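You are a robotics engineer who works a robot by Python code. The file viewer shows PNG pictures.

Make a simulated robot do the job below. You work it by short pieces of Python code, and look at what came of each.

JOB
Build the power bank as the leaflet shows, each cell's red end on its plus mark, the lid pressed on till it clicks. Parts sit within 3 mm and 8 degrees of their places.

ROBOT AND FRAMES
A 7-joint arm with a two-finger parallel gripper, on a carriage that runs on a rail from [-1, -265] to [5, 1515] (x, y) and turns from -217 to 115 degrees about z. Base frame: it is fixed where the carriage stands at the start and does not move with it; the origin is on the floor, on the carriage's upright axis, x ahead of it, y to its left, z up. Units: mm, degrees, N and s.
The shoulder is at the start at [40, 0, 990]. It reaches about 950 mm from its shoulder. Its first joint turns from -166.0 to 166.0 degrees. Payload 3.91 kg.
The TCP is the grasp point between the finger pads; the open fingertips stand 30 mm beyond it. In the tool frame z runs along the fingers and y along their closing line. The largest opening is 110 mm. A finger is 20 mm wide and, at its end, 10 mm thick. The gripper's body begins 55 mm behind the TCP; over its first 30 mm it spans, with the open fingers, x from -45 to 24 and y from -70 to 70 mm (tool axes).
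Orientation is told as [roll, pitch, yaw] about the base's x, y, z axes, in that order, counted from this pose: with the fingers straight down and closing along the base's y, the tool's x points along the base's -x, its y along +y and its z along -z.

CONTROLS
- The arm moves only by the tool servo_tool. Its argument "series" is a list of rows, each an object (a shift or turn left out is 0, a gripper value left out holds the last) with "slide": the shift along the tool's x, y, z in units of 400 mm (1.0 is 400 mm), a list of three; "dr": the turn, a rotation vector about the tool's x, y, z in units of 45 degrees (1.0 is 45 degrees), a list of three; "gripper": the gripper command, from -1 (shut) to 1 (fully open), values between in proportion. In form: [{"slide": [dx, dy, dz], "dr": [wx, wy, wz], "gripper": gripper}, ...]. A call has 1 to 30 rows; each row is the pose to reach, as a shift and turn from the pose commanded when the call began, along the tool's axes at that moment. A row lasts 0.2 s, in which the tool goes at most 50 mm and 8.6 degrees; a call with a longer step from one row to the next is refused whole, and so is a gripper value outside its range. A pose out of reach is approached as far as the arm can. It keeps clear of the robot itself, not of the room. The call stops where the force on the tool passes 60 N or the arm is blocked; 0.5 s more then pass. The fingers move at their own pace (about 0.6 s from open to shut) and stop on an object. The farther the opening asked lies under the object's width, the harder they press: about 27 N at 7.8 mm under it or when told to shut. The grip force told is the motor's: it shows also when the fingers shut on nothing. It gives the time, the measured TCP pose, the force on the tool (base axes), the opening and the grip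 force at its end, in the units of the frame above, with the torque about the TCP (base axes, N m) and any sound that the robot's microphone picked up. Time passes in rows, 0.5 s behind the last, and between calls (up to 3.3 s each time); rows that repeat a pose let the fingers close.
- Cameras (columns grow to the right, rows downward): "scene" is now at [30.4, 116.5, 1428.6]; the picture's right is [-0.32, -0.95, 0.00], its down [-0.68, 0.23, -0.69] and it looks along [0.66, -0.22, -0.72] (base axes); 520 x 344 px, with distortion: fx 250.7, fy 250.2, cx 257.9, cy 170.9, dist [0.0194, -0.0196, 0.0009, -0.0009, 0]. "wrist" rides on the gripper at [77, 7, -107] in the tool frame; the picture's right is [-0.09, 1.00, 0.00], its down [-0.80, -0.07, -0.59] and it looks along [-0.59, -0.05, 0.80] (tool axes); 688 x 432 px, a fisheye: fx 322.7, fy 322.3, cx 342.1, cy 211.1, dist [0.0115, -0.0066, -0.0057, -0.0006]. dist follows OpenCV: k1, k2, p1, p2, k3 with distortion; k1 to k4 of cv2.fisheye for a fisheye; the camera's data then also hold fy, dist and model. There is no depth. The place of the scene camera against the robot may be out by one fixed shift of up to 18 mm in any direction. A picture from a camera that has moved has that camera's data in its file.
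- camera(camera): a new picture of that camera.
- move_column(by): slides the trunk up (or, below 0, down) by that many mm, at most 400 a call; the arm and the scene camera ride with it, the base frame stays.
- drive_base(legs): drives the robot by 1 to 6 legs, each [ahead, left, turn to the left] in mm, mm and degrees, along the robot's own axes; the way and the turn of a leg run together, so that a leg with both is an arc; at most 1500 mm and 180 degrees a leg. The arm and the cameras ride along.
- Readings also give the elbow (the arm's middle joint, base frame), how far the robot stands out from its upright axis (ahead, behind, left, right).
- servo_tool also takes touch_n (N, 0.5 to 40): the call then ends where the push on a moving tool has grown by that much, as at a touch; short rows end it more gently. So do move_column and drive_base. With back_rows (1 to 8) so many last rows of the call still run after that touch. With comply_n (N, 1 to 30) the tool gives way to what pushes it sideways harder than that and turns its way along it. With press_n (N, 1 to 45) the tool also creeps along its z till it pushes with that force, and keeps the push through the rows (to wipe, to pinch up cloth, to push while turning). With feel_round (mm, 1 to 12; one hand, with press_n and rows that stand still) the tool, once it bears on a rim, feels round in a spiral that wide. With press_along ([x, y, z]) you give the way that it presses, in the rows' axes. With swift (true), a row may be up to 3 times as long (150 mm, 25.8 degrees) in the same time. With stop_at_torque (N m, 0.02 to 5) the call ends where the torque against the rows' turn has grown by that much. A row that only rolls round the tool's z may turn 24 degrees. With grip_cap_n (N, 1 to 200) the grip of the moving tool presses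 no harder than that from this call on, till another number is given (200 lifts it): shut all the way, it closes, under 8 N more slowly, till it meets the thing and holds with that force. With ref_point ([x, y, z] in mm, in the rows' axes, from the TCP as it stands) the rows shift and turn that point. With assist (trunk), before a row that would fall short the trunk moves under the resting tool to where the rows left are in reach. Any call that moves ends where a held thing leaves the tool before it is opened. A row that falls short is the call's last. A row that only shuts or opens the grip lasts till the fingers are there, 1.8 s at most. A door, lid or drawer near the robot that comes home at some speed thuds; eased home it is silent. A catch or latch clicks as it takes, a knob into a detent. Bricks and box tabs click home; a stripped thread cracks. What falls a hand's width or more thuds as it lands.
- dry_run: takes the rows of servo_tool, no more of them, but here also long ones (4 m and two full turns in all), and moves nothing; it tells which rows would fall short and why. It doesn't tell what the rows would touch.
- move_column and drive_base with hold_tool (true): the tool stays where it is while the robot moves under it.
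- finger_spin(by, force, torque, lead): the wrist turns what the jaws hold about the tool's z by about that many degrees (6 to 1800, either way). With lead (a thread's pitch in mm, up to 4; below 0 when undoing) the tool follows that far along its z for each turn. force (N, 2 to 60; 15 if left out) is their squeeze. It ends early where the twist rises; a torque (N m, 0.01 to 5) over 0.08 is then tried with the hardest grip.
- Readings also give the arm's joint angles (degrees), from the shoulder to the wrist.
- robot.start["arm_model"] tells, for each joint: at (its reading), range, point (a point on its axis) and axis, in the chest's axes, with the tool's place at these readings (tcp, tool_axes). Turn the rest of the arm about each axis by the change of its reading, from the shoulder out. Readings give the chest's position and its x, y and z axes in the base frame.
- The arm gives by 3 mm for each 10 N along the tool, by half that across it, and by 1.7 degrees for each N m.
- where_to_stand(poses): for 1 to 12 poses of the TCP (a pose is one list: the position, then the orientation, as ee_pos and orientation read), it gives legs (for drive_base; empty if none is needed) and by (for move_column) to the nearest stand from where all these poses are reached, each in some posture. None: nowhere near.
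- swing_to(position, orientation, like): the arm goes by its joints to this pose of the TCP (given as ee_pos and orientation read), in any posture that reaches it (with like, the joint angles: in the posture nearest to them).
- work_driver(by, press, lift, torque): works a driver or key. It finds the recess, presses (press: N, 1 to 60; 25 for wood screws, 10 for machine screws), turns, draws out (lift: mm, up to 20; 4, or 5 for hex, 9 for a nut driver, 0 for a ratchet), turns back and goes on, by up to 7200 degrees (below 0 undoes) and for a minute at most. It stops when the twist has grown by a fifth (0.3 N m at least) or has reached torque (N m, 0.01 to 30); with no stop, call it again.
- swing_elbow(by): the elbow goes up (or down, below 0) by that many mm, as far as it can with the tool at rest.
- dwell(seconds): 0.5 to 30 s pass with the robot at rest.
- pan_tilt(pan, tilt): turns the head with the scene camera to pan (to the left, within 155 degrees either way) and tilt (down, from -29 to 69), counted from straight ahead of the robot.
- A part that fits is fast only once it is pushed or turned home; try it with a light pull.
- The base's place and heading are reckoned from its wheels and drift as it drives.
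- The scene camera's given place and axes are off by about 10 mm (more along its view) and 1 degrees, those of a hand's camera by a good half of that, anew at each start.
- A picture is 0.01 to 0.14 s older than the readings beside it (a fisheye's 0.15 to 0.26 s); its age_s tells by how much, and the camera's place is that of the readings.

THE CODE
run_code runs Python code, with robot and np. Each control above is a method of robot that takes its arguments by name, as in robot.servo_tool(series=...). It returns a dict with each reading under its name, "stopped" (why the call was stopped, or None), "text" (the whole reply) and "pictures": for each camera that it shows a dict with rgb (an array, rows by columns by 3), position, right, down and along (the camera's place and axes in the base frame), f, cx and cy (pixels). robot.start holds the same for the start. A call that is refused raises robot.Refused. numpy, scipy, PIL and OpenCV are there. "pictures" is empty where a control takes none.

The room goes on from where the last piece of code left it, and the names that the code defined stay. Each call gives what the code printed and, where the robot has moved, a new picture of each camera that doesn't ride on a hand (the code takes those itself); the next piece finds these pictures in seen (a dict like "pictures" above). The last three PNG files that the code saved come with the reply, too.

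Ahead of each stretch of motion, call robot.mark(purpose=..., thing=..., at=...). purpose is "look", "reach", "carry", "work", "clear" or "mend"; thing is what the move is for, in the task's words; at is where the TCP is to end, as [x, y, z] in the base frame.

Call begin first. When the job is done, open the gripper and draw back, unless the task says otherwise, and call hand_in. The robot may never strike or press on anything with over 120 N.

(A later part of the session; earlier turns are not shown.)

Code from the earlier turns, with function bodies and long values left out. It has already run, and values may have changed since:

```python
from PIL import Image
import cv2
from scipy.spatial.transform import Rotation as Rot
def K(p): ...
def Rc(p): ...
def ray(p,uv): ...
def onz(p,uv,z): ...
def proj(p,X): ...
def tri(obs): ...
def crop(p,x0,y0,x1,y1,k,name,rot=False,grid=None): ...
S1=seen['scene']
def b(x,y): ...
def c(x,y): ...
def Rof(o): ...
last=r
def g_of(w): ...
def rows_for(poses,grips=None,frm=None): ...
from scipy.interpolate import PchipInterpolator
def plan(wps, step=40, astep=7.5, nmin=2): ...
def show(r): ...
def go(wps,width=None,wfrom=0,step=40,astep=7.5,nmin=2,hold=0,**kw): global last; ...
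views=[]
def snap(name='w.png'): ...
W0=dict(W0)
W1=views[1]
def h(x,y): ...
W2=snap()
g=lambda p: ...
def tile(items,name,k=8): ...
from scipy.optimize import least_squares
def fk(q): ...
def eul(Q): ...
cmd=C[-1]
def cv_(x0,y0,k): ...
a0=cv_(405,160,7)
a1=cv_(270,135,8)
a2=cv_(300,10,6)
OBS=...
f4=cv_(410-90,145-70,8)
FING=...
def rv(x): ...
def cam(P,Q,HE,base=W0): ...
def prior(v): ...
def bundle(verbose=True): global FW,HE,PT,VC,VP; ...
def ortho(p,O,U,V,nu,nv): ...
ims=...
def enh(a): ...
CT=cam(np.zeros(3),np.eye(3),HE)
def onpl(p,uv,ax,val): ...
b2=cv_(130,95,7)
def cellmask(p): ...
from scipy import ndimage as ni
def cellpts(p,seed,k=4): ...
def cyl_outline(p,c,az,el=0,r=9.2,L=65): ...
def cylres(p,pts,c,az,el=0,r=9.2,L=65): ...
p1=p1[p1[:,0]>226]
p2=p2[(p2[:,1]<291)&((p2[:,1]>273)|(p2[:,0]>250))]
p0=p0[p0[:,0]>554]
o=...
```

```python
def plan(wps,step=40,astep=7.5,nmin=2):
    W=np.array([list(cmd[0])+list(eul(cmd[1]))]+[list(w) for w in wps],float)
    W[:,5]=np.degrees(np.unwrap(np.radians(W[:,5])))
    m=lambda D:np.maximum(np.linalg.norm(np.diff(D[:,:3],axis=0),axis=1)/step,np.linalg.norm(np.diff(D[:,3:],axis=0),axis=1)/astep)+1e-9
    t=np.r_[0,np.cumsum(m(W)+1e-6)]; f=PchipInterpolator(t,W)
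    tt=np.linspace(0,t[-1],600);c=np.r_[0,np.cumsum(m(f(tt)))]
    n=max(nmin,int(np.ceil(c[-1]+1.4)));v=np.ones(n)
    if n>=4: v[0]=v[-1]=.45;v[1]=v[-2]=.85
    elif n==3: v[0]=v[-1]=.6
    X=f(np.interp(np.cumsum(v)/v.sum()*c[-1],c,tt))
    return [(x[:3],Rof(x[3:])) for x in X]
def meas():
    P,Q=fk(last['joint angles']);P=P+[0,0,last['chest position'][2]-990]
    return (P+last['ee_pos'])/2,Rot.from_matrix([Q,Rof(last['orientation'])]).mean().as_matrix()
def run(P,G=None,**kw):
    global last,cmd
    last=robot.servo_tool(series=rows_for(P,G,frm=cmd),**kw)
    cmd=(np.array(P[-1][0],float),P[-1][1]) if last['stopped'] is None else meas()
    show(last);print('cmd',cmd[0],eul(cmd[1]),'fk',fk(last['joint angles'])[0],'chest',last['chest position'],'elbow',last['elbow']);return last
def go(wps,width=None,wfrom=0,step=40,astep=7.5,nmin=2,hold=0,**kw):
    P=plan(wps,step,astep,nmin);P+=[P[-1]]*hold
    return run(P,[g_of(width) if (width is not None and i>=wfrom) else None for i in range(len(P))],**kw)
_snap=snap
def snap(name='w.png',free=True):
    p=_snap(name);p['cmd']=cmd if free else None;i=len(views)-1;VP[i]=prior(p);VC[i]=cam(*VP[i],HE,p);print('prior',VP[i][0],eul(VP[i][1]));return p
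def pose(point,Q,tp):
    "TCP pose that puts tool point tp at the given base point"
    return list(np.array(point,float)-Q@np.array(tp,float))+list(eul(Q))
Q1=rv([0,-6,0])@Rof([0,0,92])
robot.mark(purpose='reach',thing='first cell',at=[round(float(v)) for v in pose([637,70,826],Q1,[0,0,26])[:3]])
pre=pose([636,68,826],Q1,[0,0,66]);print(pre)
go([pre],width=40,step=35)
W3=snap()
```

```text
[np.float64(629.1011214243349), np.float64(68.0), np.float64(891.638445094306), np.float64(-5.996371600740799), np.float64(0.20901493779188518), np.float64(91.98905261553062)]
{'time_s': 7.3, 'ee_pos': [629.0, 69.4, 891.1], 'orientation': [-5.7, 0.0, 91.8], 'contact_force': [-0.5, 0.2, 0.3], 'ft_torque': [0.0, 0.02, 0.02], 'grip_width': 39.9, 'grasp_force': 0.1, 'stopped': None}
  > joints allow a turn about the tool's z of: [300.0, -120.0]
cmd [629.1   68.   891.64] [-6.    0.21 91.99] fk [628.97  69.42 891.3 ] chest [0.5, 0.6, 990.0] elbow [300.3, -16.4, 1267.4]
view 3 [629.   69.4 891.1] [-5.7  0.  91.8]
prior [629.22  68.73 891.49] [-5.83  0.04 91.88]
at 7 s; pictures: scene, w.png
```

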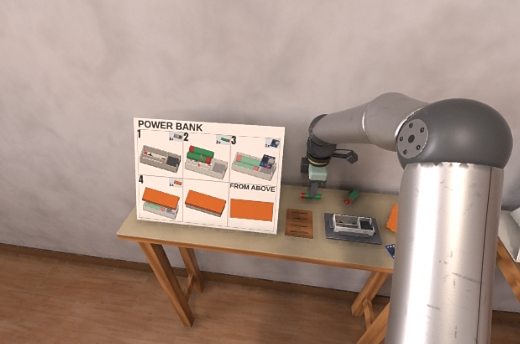

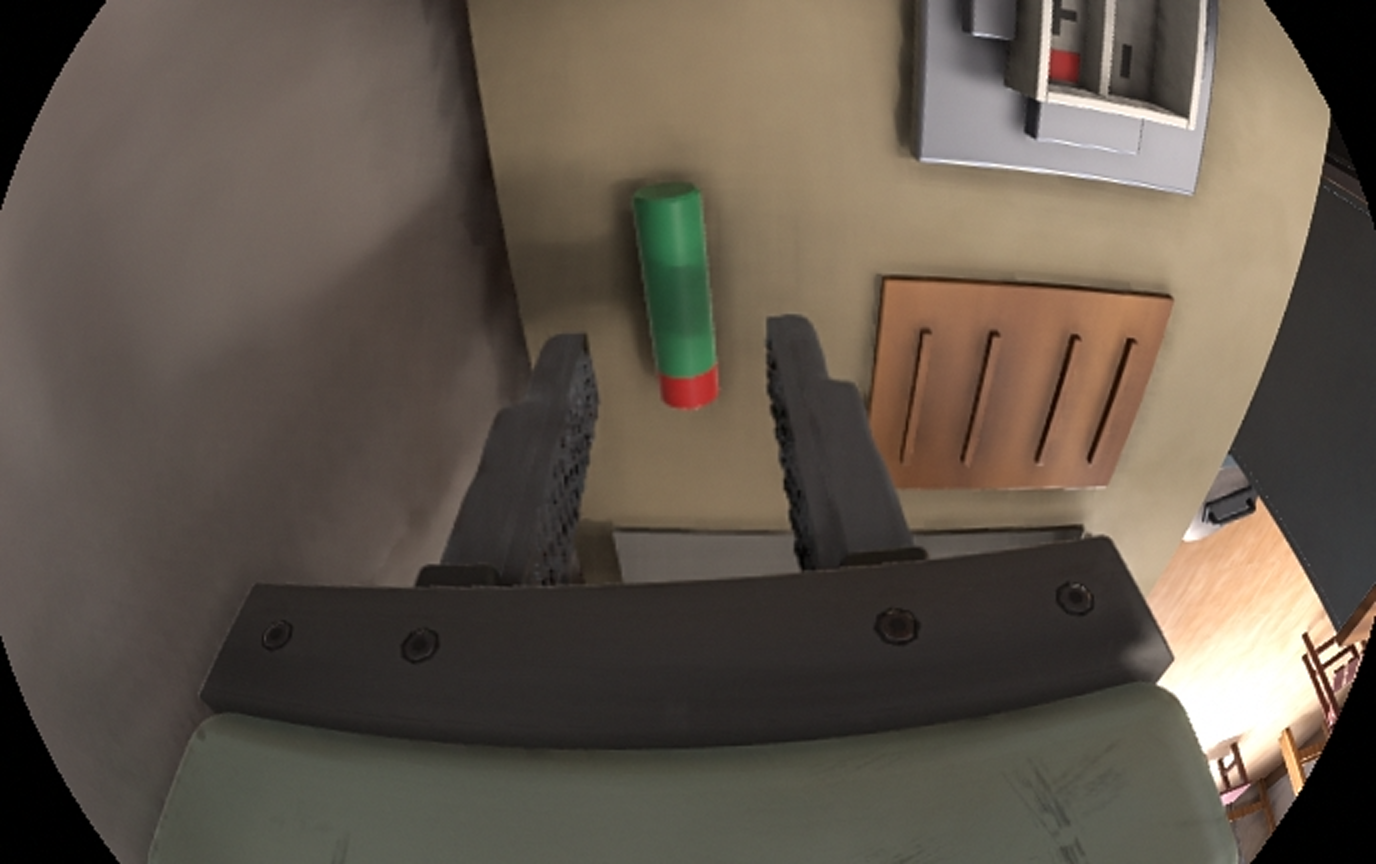

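```python
crop(W3,430,0,620,160,7,'a.png',grid=10)
crop(W3,260,80,420,220,8,'b.png',grid=10)
for n in('case_fl','case_nl','plate_fl','plate_nl','minus_n','wood_nr','wood_fr'): print(n,(proj(VC[3],PT[n])[0]+.5-[430,0])*7)
```

```text
case_fl [635.76 353.09]
case_nl [1168.14  474.41]
plate_fl [205.5  564.67]
plate_nl [1171.59  697.04]
minus_n [939.5  223.57]
wood_nr [1084.99 1064.64]
wood_fr [  82.88 1001.74]
at 7 s; pictures: a.png, b.png
```

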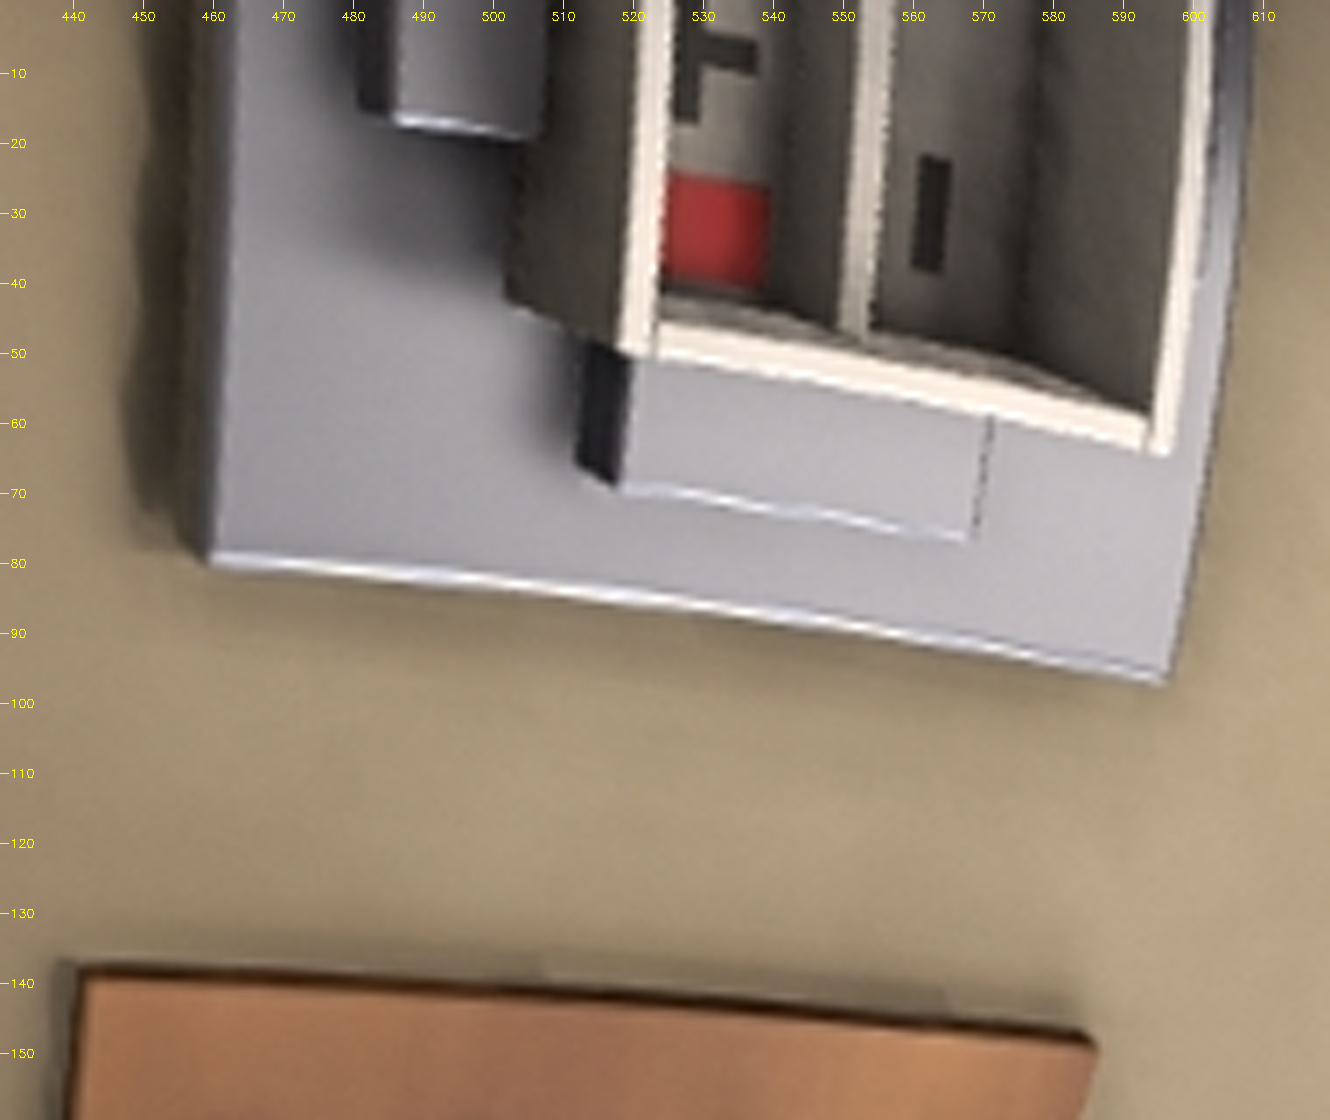

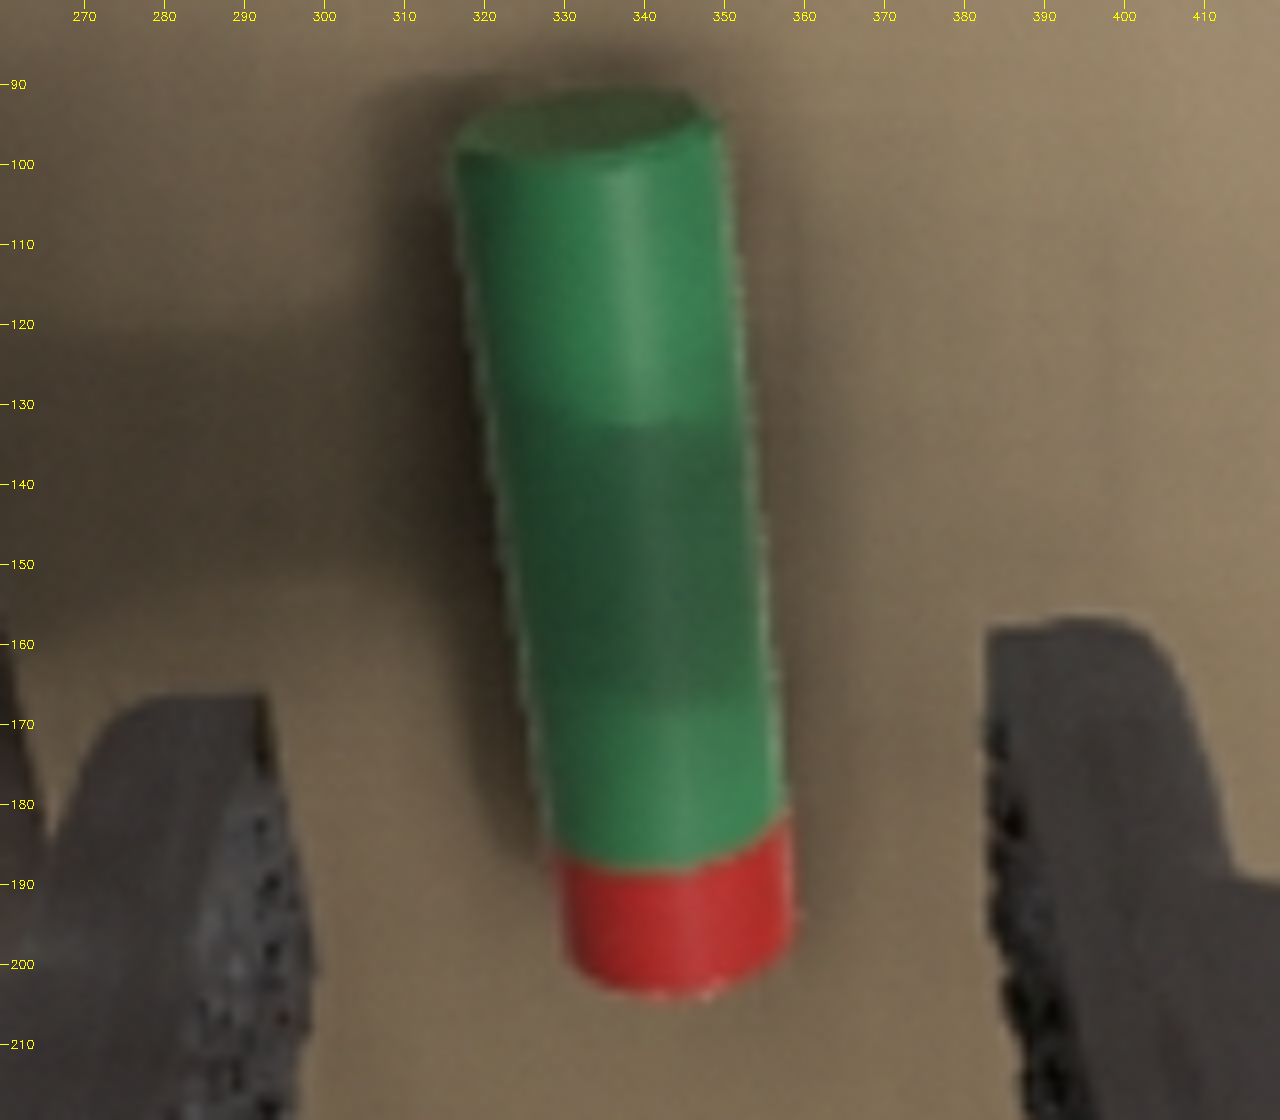

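```python
a3=cv_(430,0,7);b3=cv_(260,80,8)
OBS['case_fl'][3]=a3(618,351);OBS['case_nl'][3]=a3(1171,457);OBS['plate_fl'][3]=a3(207,564);OBS['plate_nl'][3]=a3(1168,686)
OBS['minus_n'][3]=a3(931,214);OBS['wood_nr'][3]=a3(1100,1048);OBS['wood_fr'][3]=a3(82,979);OBS['plus_f'][3]=a3(685,50)
OBS['div_end']={0:a0(1041,297),1:a1(776,1025),2:a2(388,1213),3:a3(853,338)}
FING+=[(39.9,-1,1,b3(268,693)),(39.9,-1,-1,b3(320,968)),(39.9,1,1,b3(986,628))]
bundle()
p3=cellpts(W3,(337,145))
o=least_squares(lambda x:np.r_[cylres(VC[3],p3,x[:3],x[3],0,x[4],x[5]),cylres(VC[2],p2,x[:3],x[3],0,x[4],x[5]),cylres(VC[0],p0,x[:3],x[3],0,x[4],x[5])],[637,70,826,92,9.2,65],loss='soft_l1',f_scale=.5)
print(o.x,np.std(o.fun));CELL1=o.x
print('table edge',[ (z,onz(VC[3],[h(484,120)],z)[0,0],onz(VC[2],[h(340,392)],z)[0,0]) for z in (815,817,819,821)])
print('in tool',VP[3][1].T@(CELL1[:3]-VP[3][0]),VP[3][0],cmd[0])
```

```text
he [ 0.41  1.21  5.13  0.25  0.23  0.33 -0.34  0.78 -0.07] sd [0.53 0.39 0.81 0.13 0.14 0.09 0.11 0.21 0.5 ] cost 29.696861907108815
[[ 0.04  0.07  0.04 -0.03 -0.03 -0.06]
 [ 0.02 -0.09 -0.27  0.02  0.08  0.01]
 [-0.02 -0.25  0.11 -0.02 -0.03  0.07]
 [-0.04  0.27  0.11 -0.   -0.02 -0.05]]
fing [ 0.   -0.16 -0.1   0.51  0.19 -0.01 -0.12  0.54  0.07  0.18  0.07  0.19
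  0.07 -0.06 -0.27 -0.99 -0.11 -0.3   0.21 -0.47 -0.05  0.38]
case_fl [550.04   7.39 847.63] [0.41 0.61 1.14] [0.7, 0.0, 0.3, 0.1]
case_nl [503.79   7.48 847.19] [0.45 0.61 1.09] [0.2, 0.2, 0.2, 0.1]
case_fr [549.51 -99.03 849.49] [0.47 0.65 1.46] [0.3, 0.2]
case_nr [503.86 -98.71 848.87] [0.44 0.62 1.34] [0.4, 0.2]
notch_f [534.53 -96.22 849.75] [0.44 0.64 1.41] [0.2, 0.1]
notch_n [519.23 -96.24 849.8 ] [0.43 0.63 1.36] [0.2, 0.1]
plus_f [538.06 -13.95 828.54] [0.43 0.59 1.15] [0.3, 0.2, 0.0]
plus_n [516.17 -42.87 829.17] [0.45 0.91 1.63] [0.1, 0.1]
minus_n [516.31  -5.25 828.96] [0.45 0.6  1.14] [0.1, 0.2, 0.1]
red_f [538.12  -2.3  831.31] [0.48 0.96 1.48] [0.3, 0.1, 0.1]
plate_nl [482.8   29.7  825.03] [0.51 0.67 1.17] [0.4, 0.3, 0.3, 0.1]
plate_fl [571.77  29.27 825.02] [0.44 0.71 1.32] [0.4, 0.6, 0.5]
plate_nr [ 482.46 -120.18  825.36] [0.48 0.59 1.37] [0.2, 0.1]
plate_fr [ 570.43 -120.57  827.82] [0.58 0.62 1.56] [0.1, 0.1]
blk_n1 [492.33 -85.31 833.56] [0.45 0.66 1.39] [0.0, 0.0]
blk_n2 [492.86  -7.43 836.57] [0.48 0.89 1.37] [0.6, 0.7, 0.3]
blk_r1 [ 542.31 -110.68  835.14] [0.48 0.61 1.45] [0.1, 0.0]
blk_r2 [ 510.93 -110.25  834.69] [0.46 0.61 1.4 ] [0.5, 0.3]
lid_fl [ 641.57 -191.42  824.88] [2.76 1.02 3.8 ] [0.1, 0.1]
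lid_fr [ 621.08 -235.98  821.27] [2.1  0.67 3.21] [0.1, 0.1]
lid_nr [ 519.13 -186.8   824.36] [0.77 0.7  2.08] [0.3, 0.2]
wood_nr [477.33  65.87 820.8 ] [0.58 0.79 1.26] [0.7, 0.4, 0.4, 0.3]
wood_fr [577.64  66.43 819.88] [0.47 0.87 1.45] [0.5, 0.4, 0.4]
brd_fl [ 481.05 -128.89  820.99] [0.49 0.58 1.38] [0.1, 0.1]
tab_fr [ 688.84 -315.67  814.69] [2.88 0.94 3.28] [0.2, 0.1]
div_end [527.09   4.9  837.69] [0.44 0.61 1.13] [0.4, 0.1, 0.2, 0.2]
[636.61  71.38 825.67  92.33   8.56  62.23] 0.54340525847585
table edge [(815, np.float64(690.2971513719904), np.float64(690.8514968650113)), (817, np.float64(689.4139255503344), np.float64(689.3253085256341)), (819, np.float64(688.5306997286785), np.float64(687.799120186257)), (821, np.float64(687.6474739070226), np.float64(686.2729318468798))]
in tool [-2.2  -0.74 66.36] [629.19  69.   891.6 ] [629.1   68.   891.64]
at 7 s; pictures: none, as the robot has not moved
```

```python
Q1=rv([0,-6,0])@Rof([0,0,92.3])
g1=pose([636.6,71,825.7],Q1,[0,0,26.2])
P=plan([g1],step=14);G=[g_of(30)]*len(P)
P+=[P[-1]]*2;G+=[g_of(30),-1]
run(P,G)
W4=snap(free=False)
```

```text
{'time_s': 9.0, 'ee_pos': [634.1, 70.8, 850.2], 'orientation': [-6.2, 0.5, 92.3], 'contact_force': [0.0, -0.3, -0.2], 'ft_torque': [-0.03, 0.01, 0.01], 'grip_width': 16.8, 'grasp_force': 27.1, 'stopped': None}
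  > mean force: [0.29, -0.11, 0.43]
  > joints allow a turn about the tool's z of: [300.0, -120.0]
cmd [633.86  71.   851.76] [-6.    0.24 92.29] fk [634.05  71.06 852.75] chest [0.6, 0.6, 990.0] elbow [319.7, -16.8, 1251.2]
view 4 [634.1  70.8 850.2] [-6.2  0.5 92.3]
prior [634.21  70.23 851.73] [-6.25  0.49 92.31]
at 9 s; pictures: scene, w.png
```

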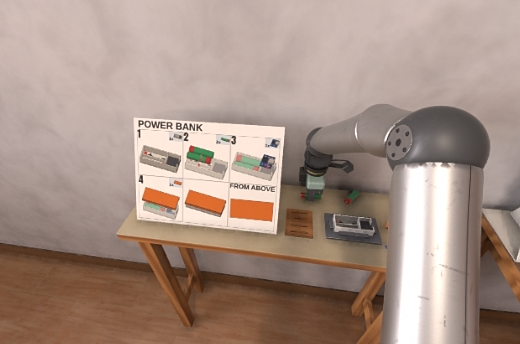

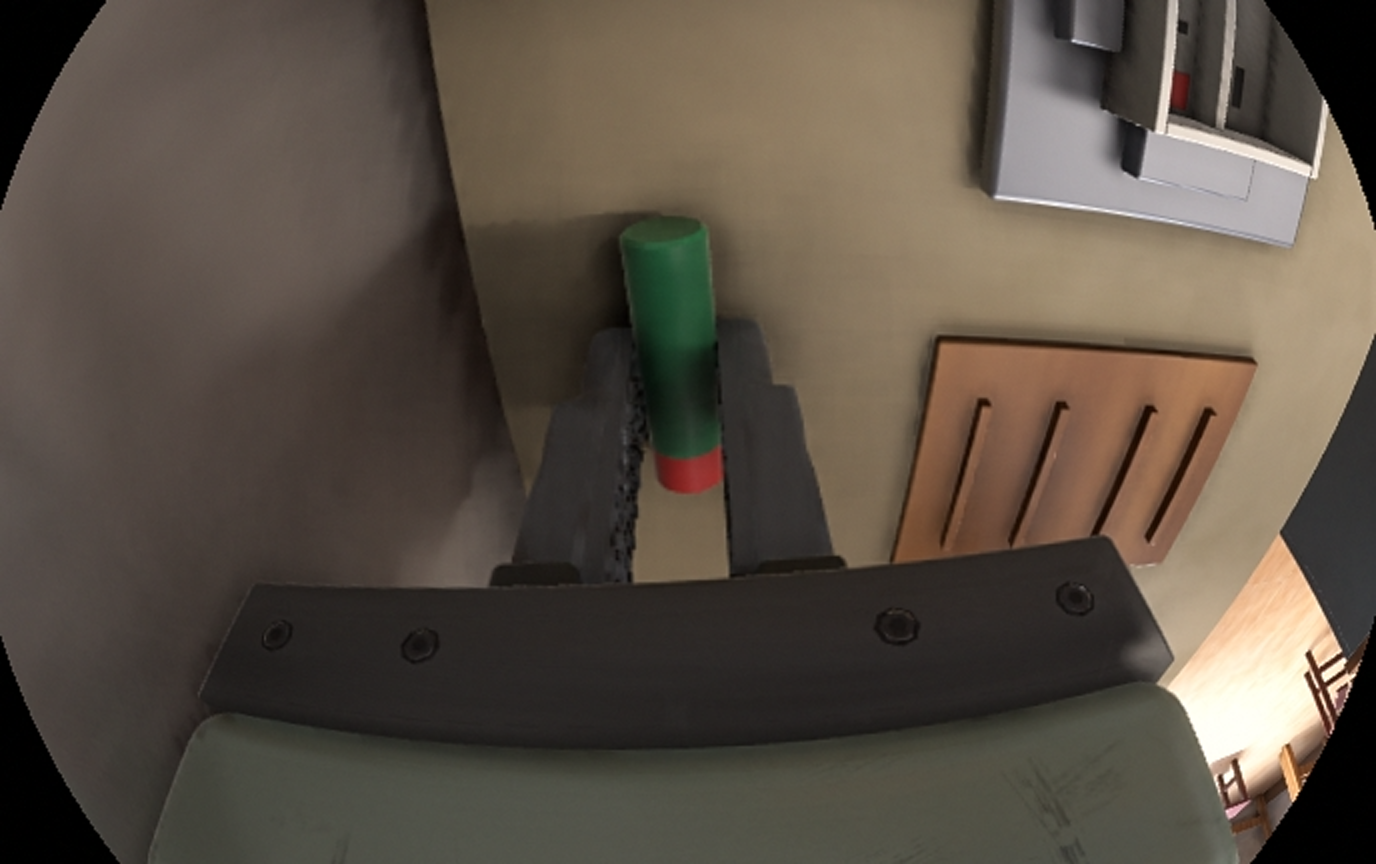

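```python
Q2=rv([0,-6,0])@Rof([0,0,90])
robot.mark(purpose='carry',thing='first cell',at=[round(float(v)) for v in pose([537.6,-29,852],Q2,[0,0,26.2])[:3]])
w1=pose([628,62,858],Q1,[0,0,26.2]);w2=pose([575,8,876],Q2,[0,0,26.2]);w3=pose([537.6,-29.3,864],Q2,[0,0,26.2])
go([w1,w2,w3],step=28)
W5=snap()
crop(W5,270,10,440,270,6,'a.png',grid=10)
```

```text
{'time_s': 11.1, 'ee_pos': [533.6, -27.7, 889.2], 'orientation': [-6.2, 0.0, 90.0], 'contact_force': [-0.7, 0.6, 0.1], 'ft_torque': [0.03, 0.0, -0.01], 'grip_width': 16.8, 'grasp_force': 26.5, 'stopped': None}
  > joints allow a turn about the tool's z of: [320.0, -130.0]
cmd [534.86 -29.3  890.06] [-6.  0. 90.] fk [533.64 -27.86 889.02] chest [0.6, 0.7, 990.0] elbow [227.1, -54.0, 1318.2]
view 5 [533.6 -27.7 889.2] [-6.2  0.  90. ]
prior [534.41 -28.64 889.66] [-6.14  0.03 89.96]
at 11 s; pictures: scene, w.png, a.png
```

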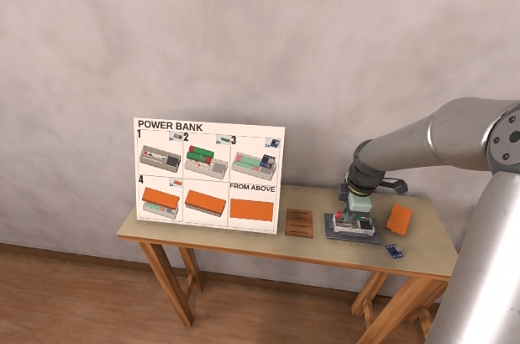

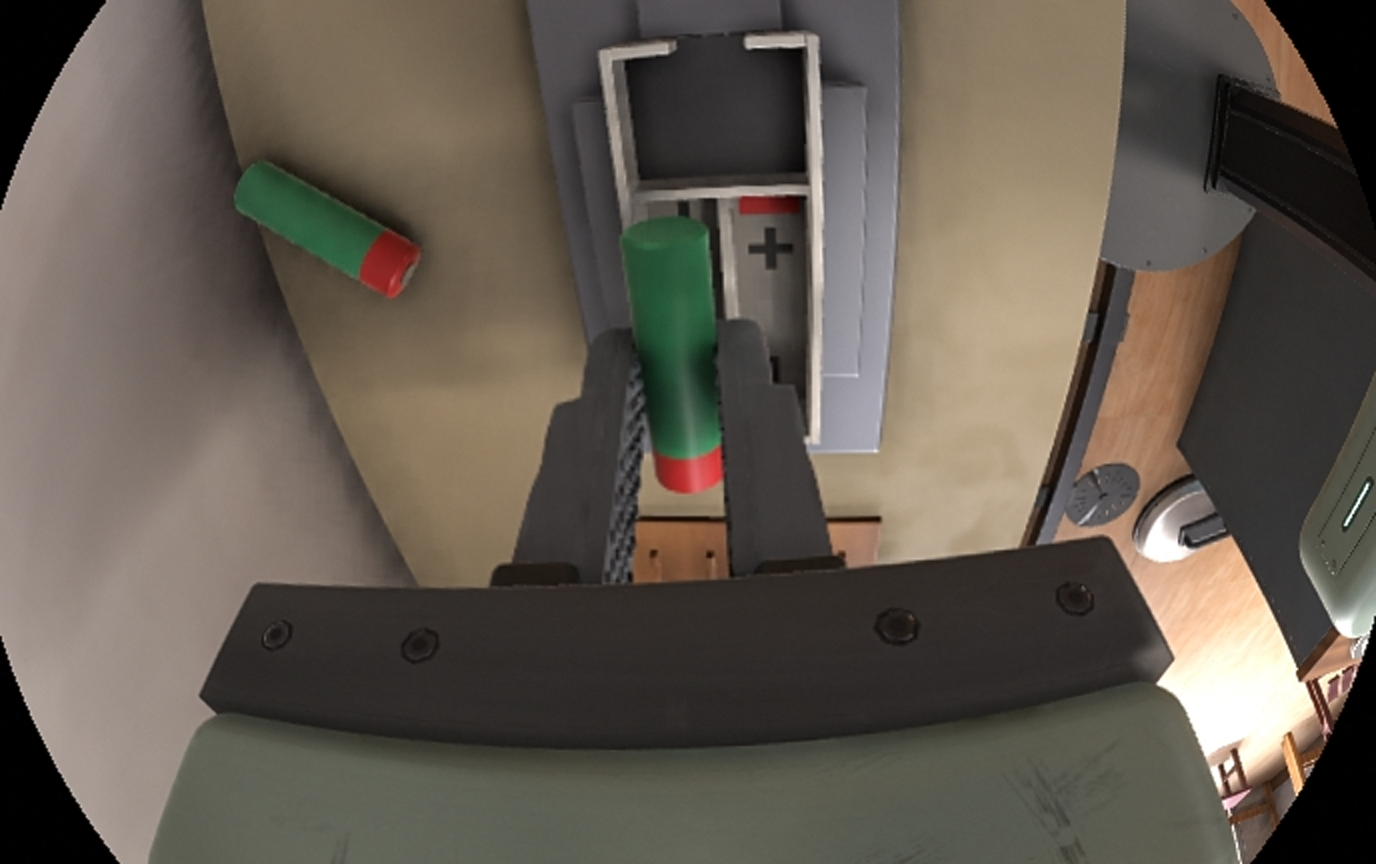

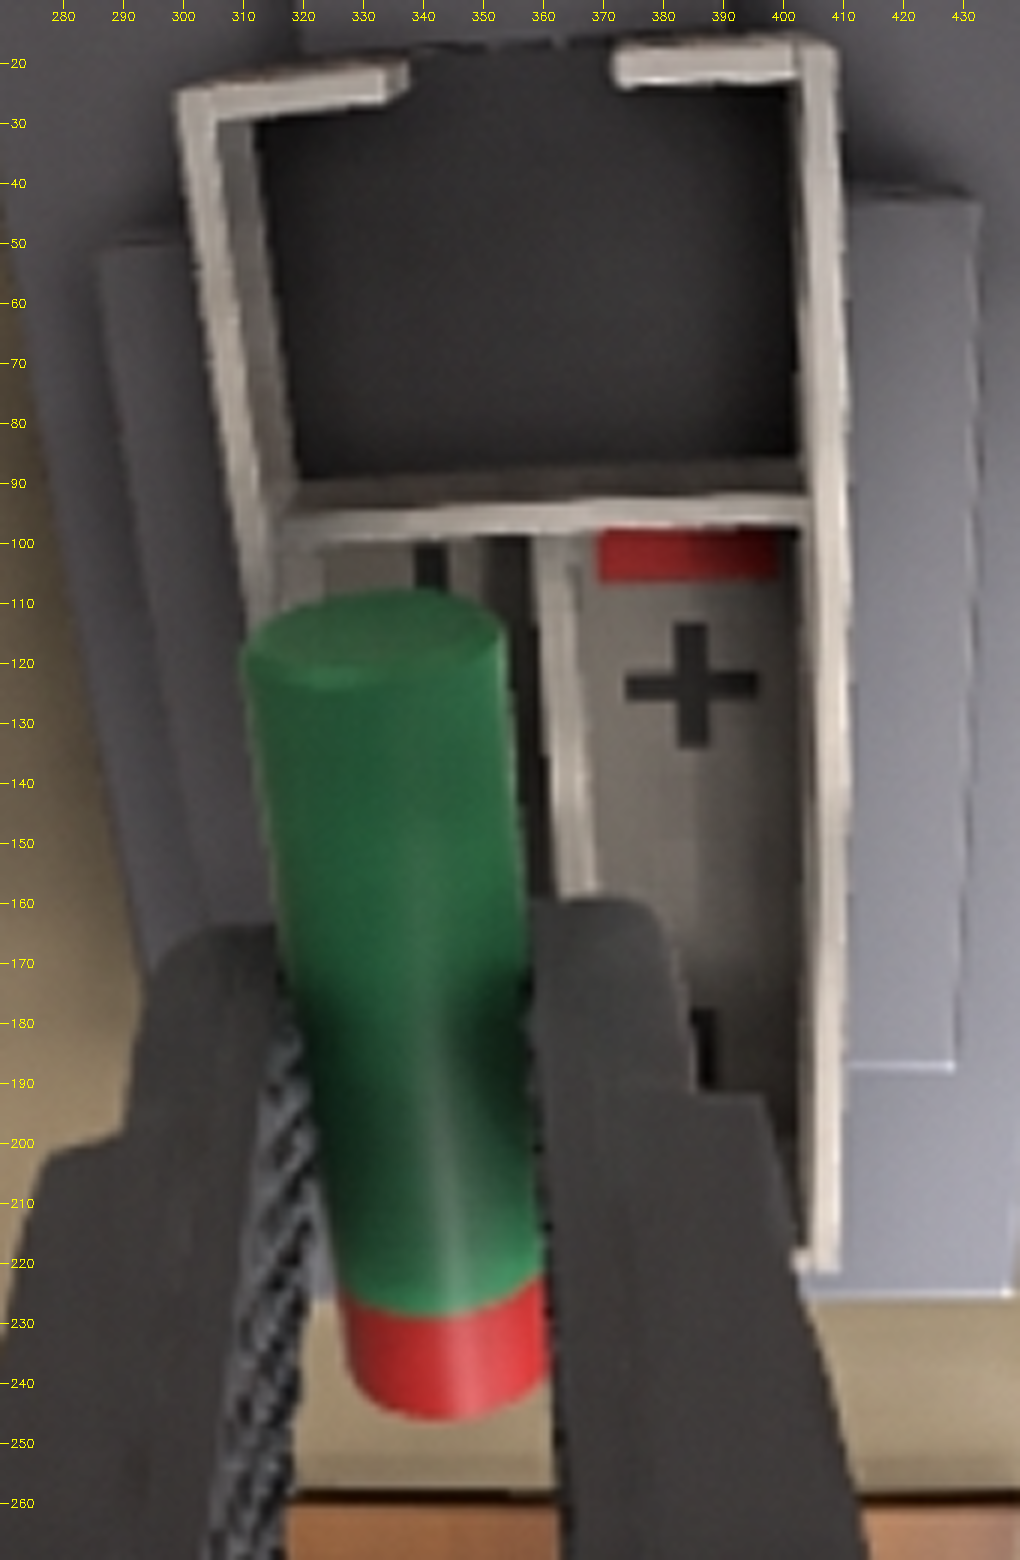

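```python
a5=cv_(270,10,6)
for n,u in dict(case_fr=(175,92),case_nr=(837,45),case_nl=(839,1272),notch_f=(388,102),notch_n=(615,87),plus_n=(692,685),blk_n1=(981,203),blk_n2=(956,1071),plate_nl=(1012,1297)).items(): OBS[n][5]=a5(*u)
OBS['wood_nr'][5]=h(882,521)
OBS['cross_n']={2:a2(562,701),5:a5(809,527)}
views[4]['cmd']=(np.array(g1[:3]),Q1)
OBS['case_fl'][4]=h(1154,132);OBS['case_nl'][4]=h(1318,178);OBS['plate_fl'][4]=h(993,198);OBS['plate_nl'][4]=h(1293,248);OBS['wood_fr'][4]=h(938,342);OBS['wood_nr'][4]=h(1257,363)
bundle()
CT=cam(np.zeros(3),np.eye(3),HE)
def cellpts(p,seed,k=4):
    # outline by the strongest colour gradient along the normals of the rough mask
    a=cv2.resize(p['rgb'],None,fx=k,fy=k,interpolation=cv2.INTER_CUBIC)
    m=ni.binary_closing(cellmask({'rgb':a}),iterations=2*k);l,n=ni.label(m);m=ni.binary_fill_holes(l==l[int(seed[1]*k),int(seed[0]*k)])
    cs,_=cv2.findContours(m.astype(np.uint8),cv2.RETR_EXTERNAL,cv2.CHAIN_APPROX_NONE);cc=ni.gaussian_filter1d(max(cs,key=len)[:,0,:].astype(float),5,axis=0,mode='wrap')
    t=np.roll(cc,-3,0)-np.roll(cc,3,0);nn=np.c_[t[:,1],-t[:,0]];nn/=np.linalg.norm(nn,axis=1,keepdims=True)
    out=[];ss=np.arange(-9,9.1,.5);af=ni.gaussian_filter(a.astype(float),(1.5,1.5,0))
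    for c_,n_ in zip(cc[::4],nn[::4]):
        q=c_+ss[:,None]*n_;v=np.array([ni.map_coordinates(af[...,j],[q[:,1],q[:,0]],order=1) for j in range(3)])
        out.append(q[np.argmax((np.gradient(v,axis=1)**2).sum(0))])
    return (np.array(out)+.5)/k-.5
p5=cellpts(W5,(335,140));p5=p5[(p5[:,1]<160)|((p5[:,1]>228)&(p5[:,0]<358))]
p4=cellpts(W4,(335,140));p4=p4[(p4[:,1]<160)|((p4[:,1]>215)&(p4[:,0]<358))];p3=cellpts(W3,(337,145))
q2=cellpts(W2,(180,140));q5=cellpts(W5,(155,108));q1=cellpts(W1,(240,244));q1=q1[q1[:,0]>226]
p2=cellpts(W2,(250,272));p2=p2[(p2[:,1]<290)&((p2[:,1]>274)|(p2[:,0]>250))]
def rs(x):
    r,L=x[7:9];c1_=x[:3];c2_=[x[4],x[5],x[2]]
    return np.concatenate([cylres(VC[i],q,c1_,x[3],0,r,L) for i,q in((2,p2),(3,p3),(4,p4))]+[cylres(VC[i],q,c2_,x[6],0,r,L) for i,q in((1,q1),(2,q2),(5,q5))])
o=least_squares(rs,[636.6,71.4,825.7,92,651,-61,143,9,63],loss='soft_l1',f_scale=.5);print(o.x,np.std(o.fun));CC=o.x
o=least_squares(lambda x:cylres(VC[5],p5,x[:3],x[3],0,CC[7],CC[8]),[537,-29,864,90],loss='soft_l1',f_scale=.5);print('held',o.x,np.std(o.fun),VP[5][1].T@(o.x[:3]-VP[5][0]),VP[5][0])
print('cross',onz(VC[5],[a5(450,507),a5(450,537)],846.3),'far wall',onz(VC[5],[a5(197,320),a5(229,320)],848.2),'near wall',onz(VC[5],[a5(816,700),a5(850,700)],848.2),'end',onz(VC[5],[a5(797,1249),a5(797,1272)],848.2))
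```

```text
he [ 0.27  1.24  5.2   0.26  0.27  0.35 -0.36  0.75 -0.05] sd [0.5  0.37 0.81 0.12 0.12 0.09 0.11 0.21 0.5 ] cost 42.339624619864594
[[ 0.12  0.09  0.01 -0.04 -0.05 -0.07]
 [-0.03 -0.16 -0.18 -0.    0.1   0.04]
 [-0.33 -0.79  0.36 -0.05  0.    0.09]
 [-0.61 -0.51  0.21 -0.04  0.02  0.01]
 [ 0.48  0.81 -0.2  -0.02 -0.04 -0.07]
 [ 0.32  0.59 -0.19  0.11 -0.02 -0.03]]
fing [-0.02 -0.14 -0.13  0.52  0.2  -0.03 -0.09  0.52  0.06  0.19  0.07  0.2
  0.05 -0.08 -0.27 -1.   -0.1  -0.29  0.22 -0.47 -0.09  0.37]
case_fl [549.68   6.53 848.  ] [0.35 0.55 1.03] [0.8, 0.1, 0.3, 0.1, 0.2]
case_nl [503.62   6.46 847.99] [0.37 0.55 0.98] [0.3, 0.2, 0.3, 0.2, 0.4, 0.3]
case_fr [549.16 -99.57 850.01] [0.4  0.54 1.22] [0.3, 0.2, 0.1]
case_nr [503.62 -99.43 849.77] [0.37 0.53 1.16] [0.4, 0.2, 0.0]
notch_f [534.21 -97.07 850.95] [0.37 0.54 1.2 ] [0.3, 0.1, 0.2]
notch_n [518.86 -96.98 850.69] [0.36 0.54 1.18] [0.2, 0.1, 0.1]
plus_f [537.7  -14.79 829.08] [0.37 0.55 1.06] [0.3, 0.2, 0.1]
plus_n [515.94 -43.99 830.28] [0.37 0.75 1.47] [0.1, 0.2, 0.2]
minus_n [516.01  -6.13 829.51] [0.39 0.56 1.05] [0.1, 0.2, 0.1]
red_f [537.75  -3.19 831.86] [0.42 0.93 1.41] [0.3, 0.1, 0.1]
plate_nl [482.56  28.68 825.55] [0.43 0.59 1.04] [0.4, 0.3, 0.3, 0.1, 0.4, 0.2]
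plate_fl [571.22  28.33 825.7 ] [0.37 0.62 1.19] [0.5, 0.8, 0.3, 0.2]
plate_nr [ 482.29 -120.81  826.32] [0.44 0.56 1.32] [0.2, 0.1]
plate_fr [ 569.93 -121.19  828.75] [0.53 0.58 1.49] [0.1, 0.1]
blk_n1 [491.97 -86.22 834.79] [0.39 0.56 1.23] [0.1, 0.4, 0.4]
blk_n2 [492.51  -8.31 837.2 ] [0.4  0.8  1.29] [0.6, 0.6, 0.4, 0.1]
blk_r1 [ 541.92 -111.33  836.02] [0.43 0.58 1.39] [0.1, 0.0]
blk_r2 [ 510.65 -110.9   835.58] [0.41 0.58 1.34] [0.5, 0.3]
lid_fl [ 641.75 -191.51  824.51] [2.75 1.01 3.75] [0.2, 0.1]
lid_fr [ 621.3  -236.12  820.85] [2.08 0.65 3.15] [0.1, 0.1]
lid_nr [ 519.06 -186.98  824.41] [0.75 0.69 2.04] [0.4, 0.2]
wood_nr [476.96  64.95 821.01] [0.48 0.68 1.1 ] [0.5, 0.6, 0.4, 0.4, 0.2, 0.1]
wood_fr [577.13  65.34 820.43] [0.38 0.77 1.28] [0.5, 0.4, 0.4, 0.0]
brd_fl [ 480.89 -129.5   821.98] [0.44 0.55 1.33] [0.1, 0.1]
tab_fr [ 689.36 -315.95  814.07] [2.87 0.9  3.26] [0.3, 0.1]
div_end [526.75   4.02 838.2 ] [0.37 0.56 1.04] [0.4, 0.1, 0.2, 0.2]
cross_n [506.48 -62.91 845.95] [0.42 0.99 2.62] [0.2, 0.2]
[636.51  68.92 826.78  93.84 650.78 -62.96 142.8    9.16  62.99] 1.3738192562199163
held [537.22 -30.78 865.15  89.83] 0.6708209826400116 [ 2.76  0.13 24.45] [534.73 -28.05 889.47]
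cross [[533.45 -65.62 846.3 ]
 [533.67 -63.22 846.3 ]] far wall [[550.32 -82.21 848.2 ]
 [547.94 -81.94 848.2 ]] near wall [[506.34 -49.52 848.2 ]
 [503.71 -49.48 848.2 ]] end [[507.6    3.83 848.2 ]
 [507.56   6.52 848.2 ]]
at 11 s; pictures: none, as the robot has not moved
```

```python
def down(dzs,dxy=(0,0),**kw):
    P0,Q=cmd;return run([(P0+[dxy[0],dxy[1],-d],Q) for d in dzs],**kw)
down([4,8,10.5,12,13,14,15],dxy=(0.2,0),touch_n=3)
W6=snap(free=False)
crop(W6,270,10,440,270,6,'a.png',grid=10)
```

```text
{'time_s': 12.5, 'ee_pos': [536.1, -29.6, 879.5], 'orientation': [-6.1, 0.2, 89.9], 'contact_force': [-0.6, -0.7, -0.3], 'ft_torque': [-0.03, 0.0, -0.02], 'grip_width': 16.8, 'grasp_force': 26.9, 'stopped': "stopped in row 5: the force on the tool changed by as much as was asked; the commanded pose now lies on the row's line, as far along as the tool got"}
  > joints allow a turn about the tool's z of: [320.0, -130.0]
  > stopped in row 5: the force on the tool changed by as much as was asked; the commanded pose now lies on the row's line, as far along as the tool got
cmd [535.36 -29.5  879.57] [-6.13  0.16 89.89] fk [534.61 -29.4  879.63] chest [0.6, 0.6, 990.0] elbow [236.7, -58.1, 1311.0]
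view 6 [536.1 -29.6 879.5] [-6.1  0.2 89.9]
prior [535.84 -29.97 879.69] [-6.18  0.18 89.87]
at 13 s; pictures: scene, w.png, a.png
```

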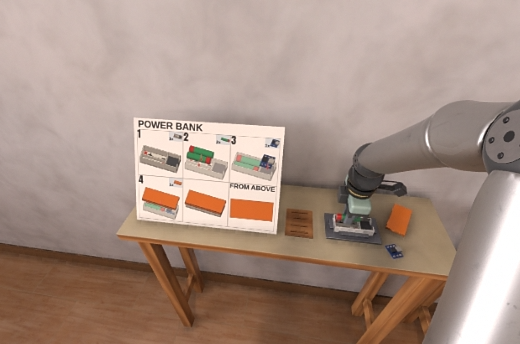

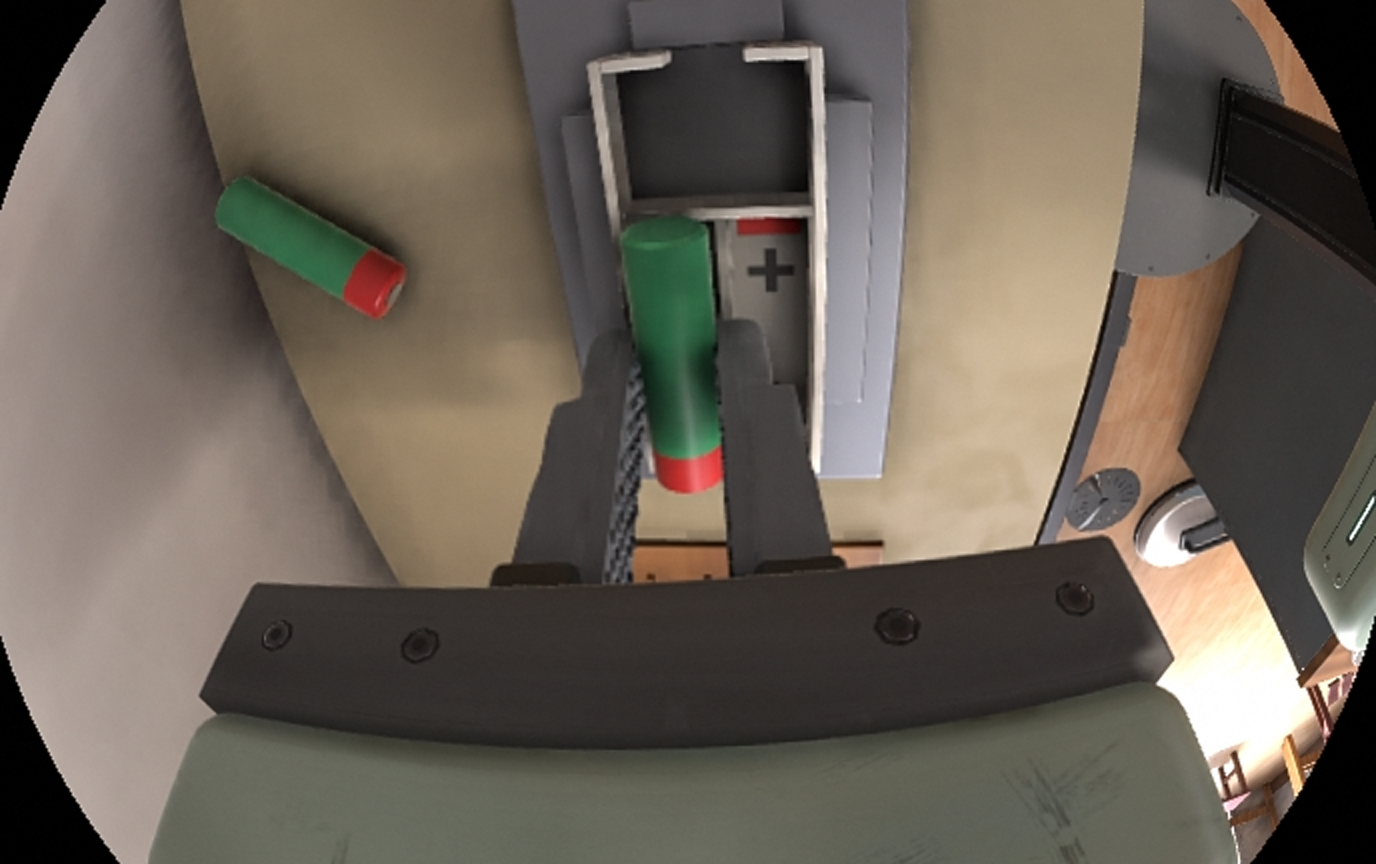

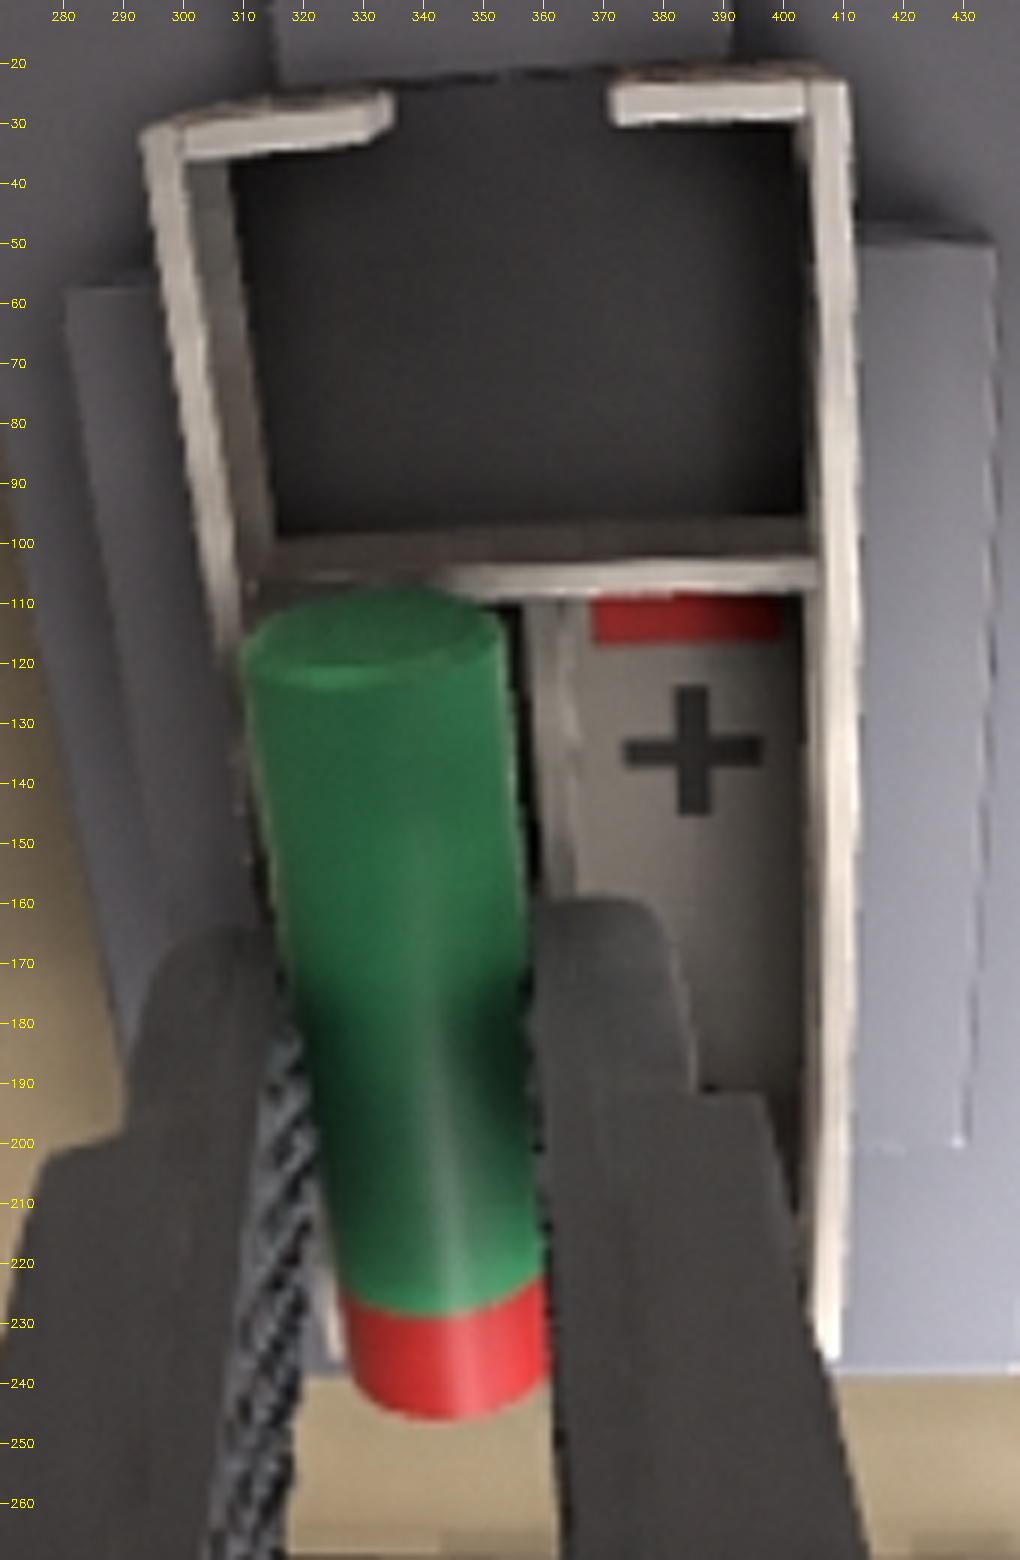

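```python
def pnp(i,obs,wp=.7):
    P0,Q0=prior(views[i])
    f=lambda x:np.r_[x[:3]/wp,x[3:]/.15,((proj(cam(P0+x[:3],rv(x[3:])@Q0,HE),[PT[n] for n in obs])-list(obs.values()))/.35).ravel()]
    o=least_squares(f,np.zeros(6));VP[i]=(P0+o.x[:3],rv(o.x[3:])@Q0);VC[i]=cam(*VP[i],HE,views[i]);print('pnp',VP[i][0],eul(VP[i][1]),o.fun[6:]*.35)
ob6={n:a5(*u) for n,u in dict(case_fr=(140,135),case_nr=(848,81),case_nl=(840,1358),case_fl=(330,1358),notch_f=(375,141),notch_n=(611,126),plus_n=(693,752),blk_n1=(996,247),blk_n2=(966,1146)).items()}
pnp(6,ob6)
tile([(W5,295,90,80,50),(W6,295,90,80,50),(W5,305,210,80,50),(W6,305,210,80,50)],'a.png',k=10)
for z in(845,846,847): print(z,onz(VC[6],[a5(395,589),a5(500,599),a5(500,566)],z))
print('end centre',onpl(CT,[a5(376,639)],2,25.5),'red top',onpl(CT,[a5(445,1421)],2,25.5-9))
print('end width',np.degrees(np.arccos(ray(CT,a5(243,660))[0]@ray(CT,a5(508,630))[0])))
for n,u in dict(cr=(a2(460,710),a5(690,528),a5(690,594)),).items(): print(tri([(VC[2],u[0]),(VC[5],u[1]),(VC[6],u[2]),(VC[1],a1(690,681))]))
```

```text
pnp [534.58 -29.94 879.73] [-6.11  0.15 89.95] [ 0.54 -0.65  0.09  0.09  0.36 -0.32  0.52  0.11 -0.81  0.3  -0.05  0.1
 -0.12 -0.17  0.07 -0.03 -0.36  0.6 ]
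845 [[536.79 -63.98 845.  ]
 [529.23 -62.77 845.  ]
 [529.02 -65.3  845.  ]]
846 [[536.62 -64.3  846.  ]
 [529.12 -63.1  846.  ]
 [528.92 -65.61 846.  ]]
847 [[536.46 -64.62 847.  ]
 [529.01 -63.43 847.  ]
 [528.81 -65.92 847.  ]]
end centre [[33.44  0.34 25.5 ]] red top [[-30.06  -0.76  16.5 ]]
end width 7.771516427440591
(array([515.98, -63.35, 847.34]), [0.6776991999004436, 0.47219301826780735, 0.4645697161757142, 0.26588236154074835])
at 13 s; pictures: a.png
```

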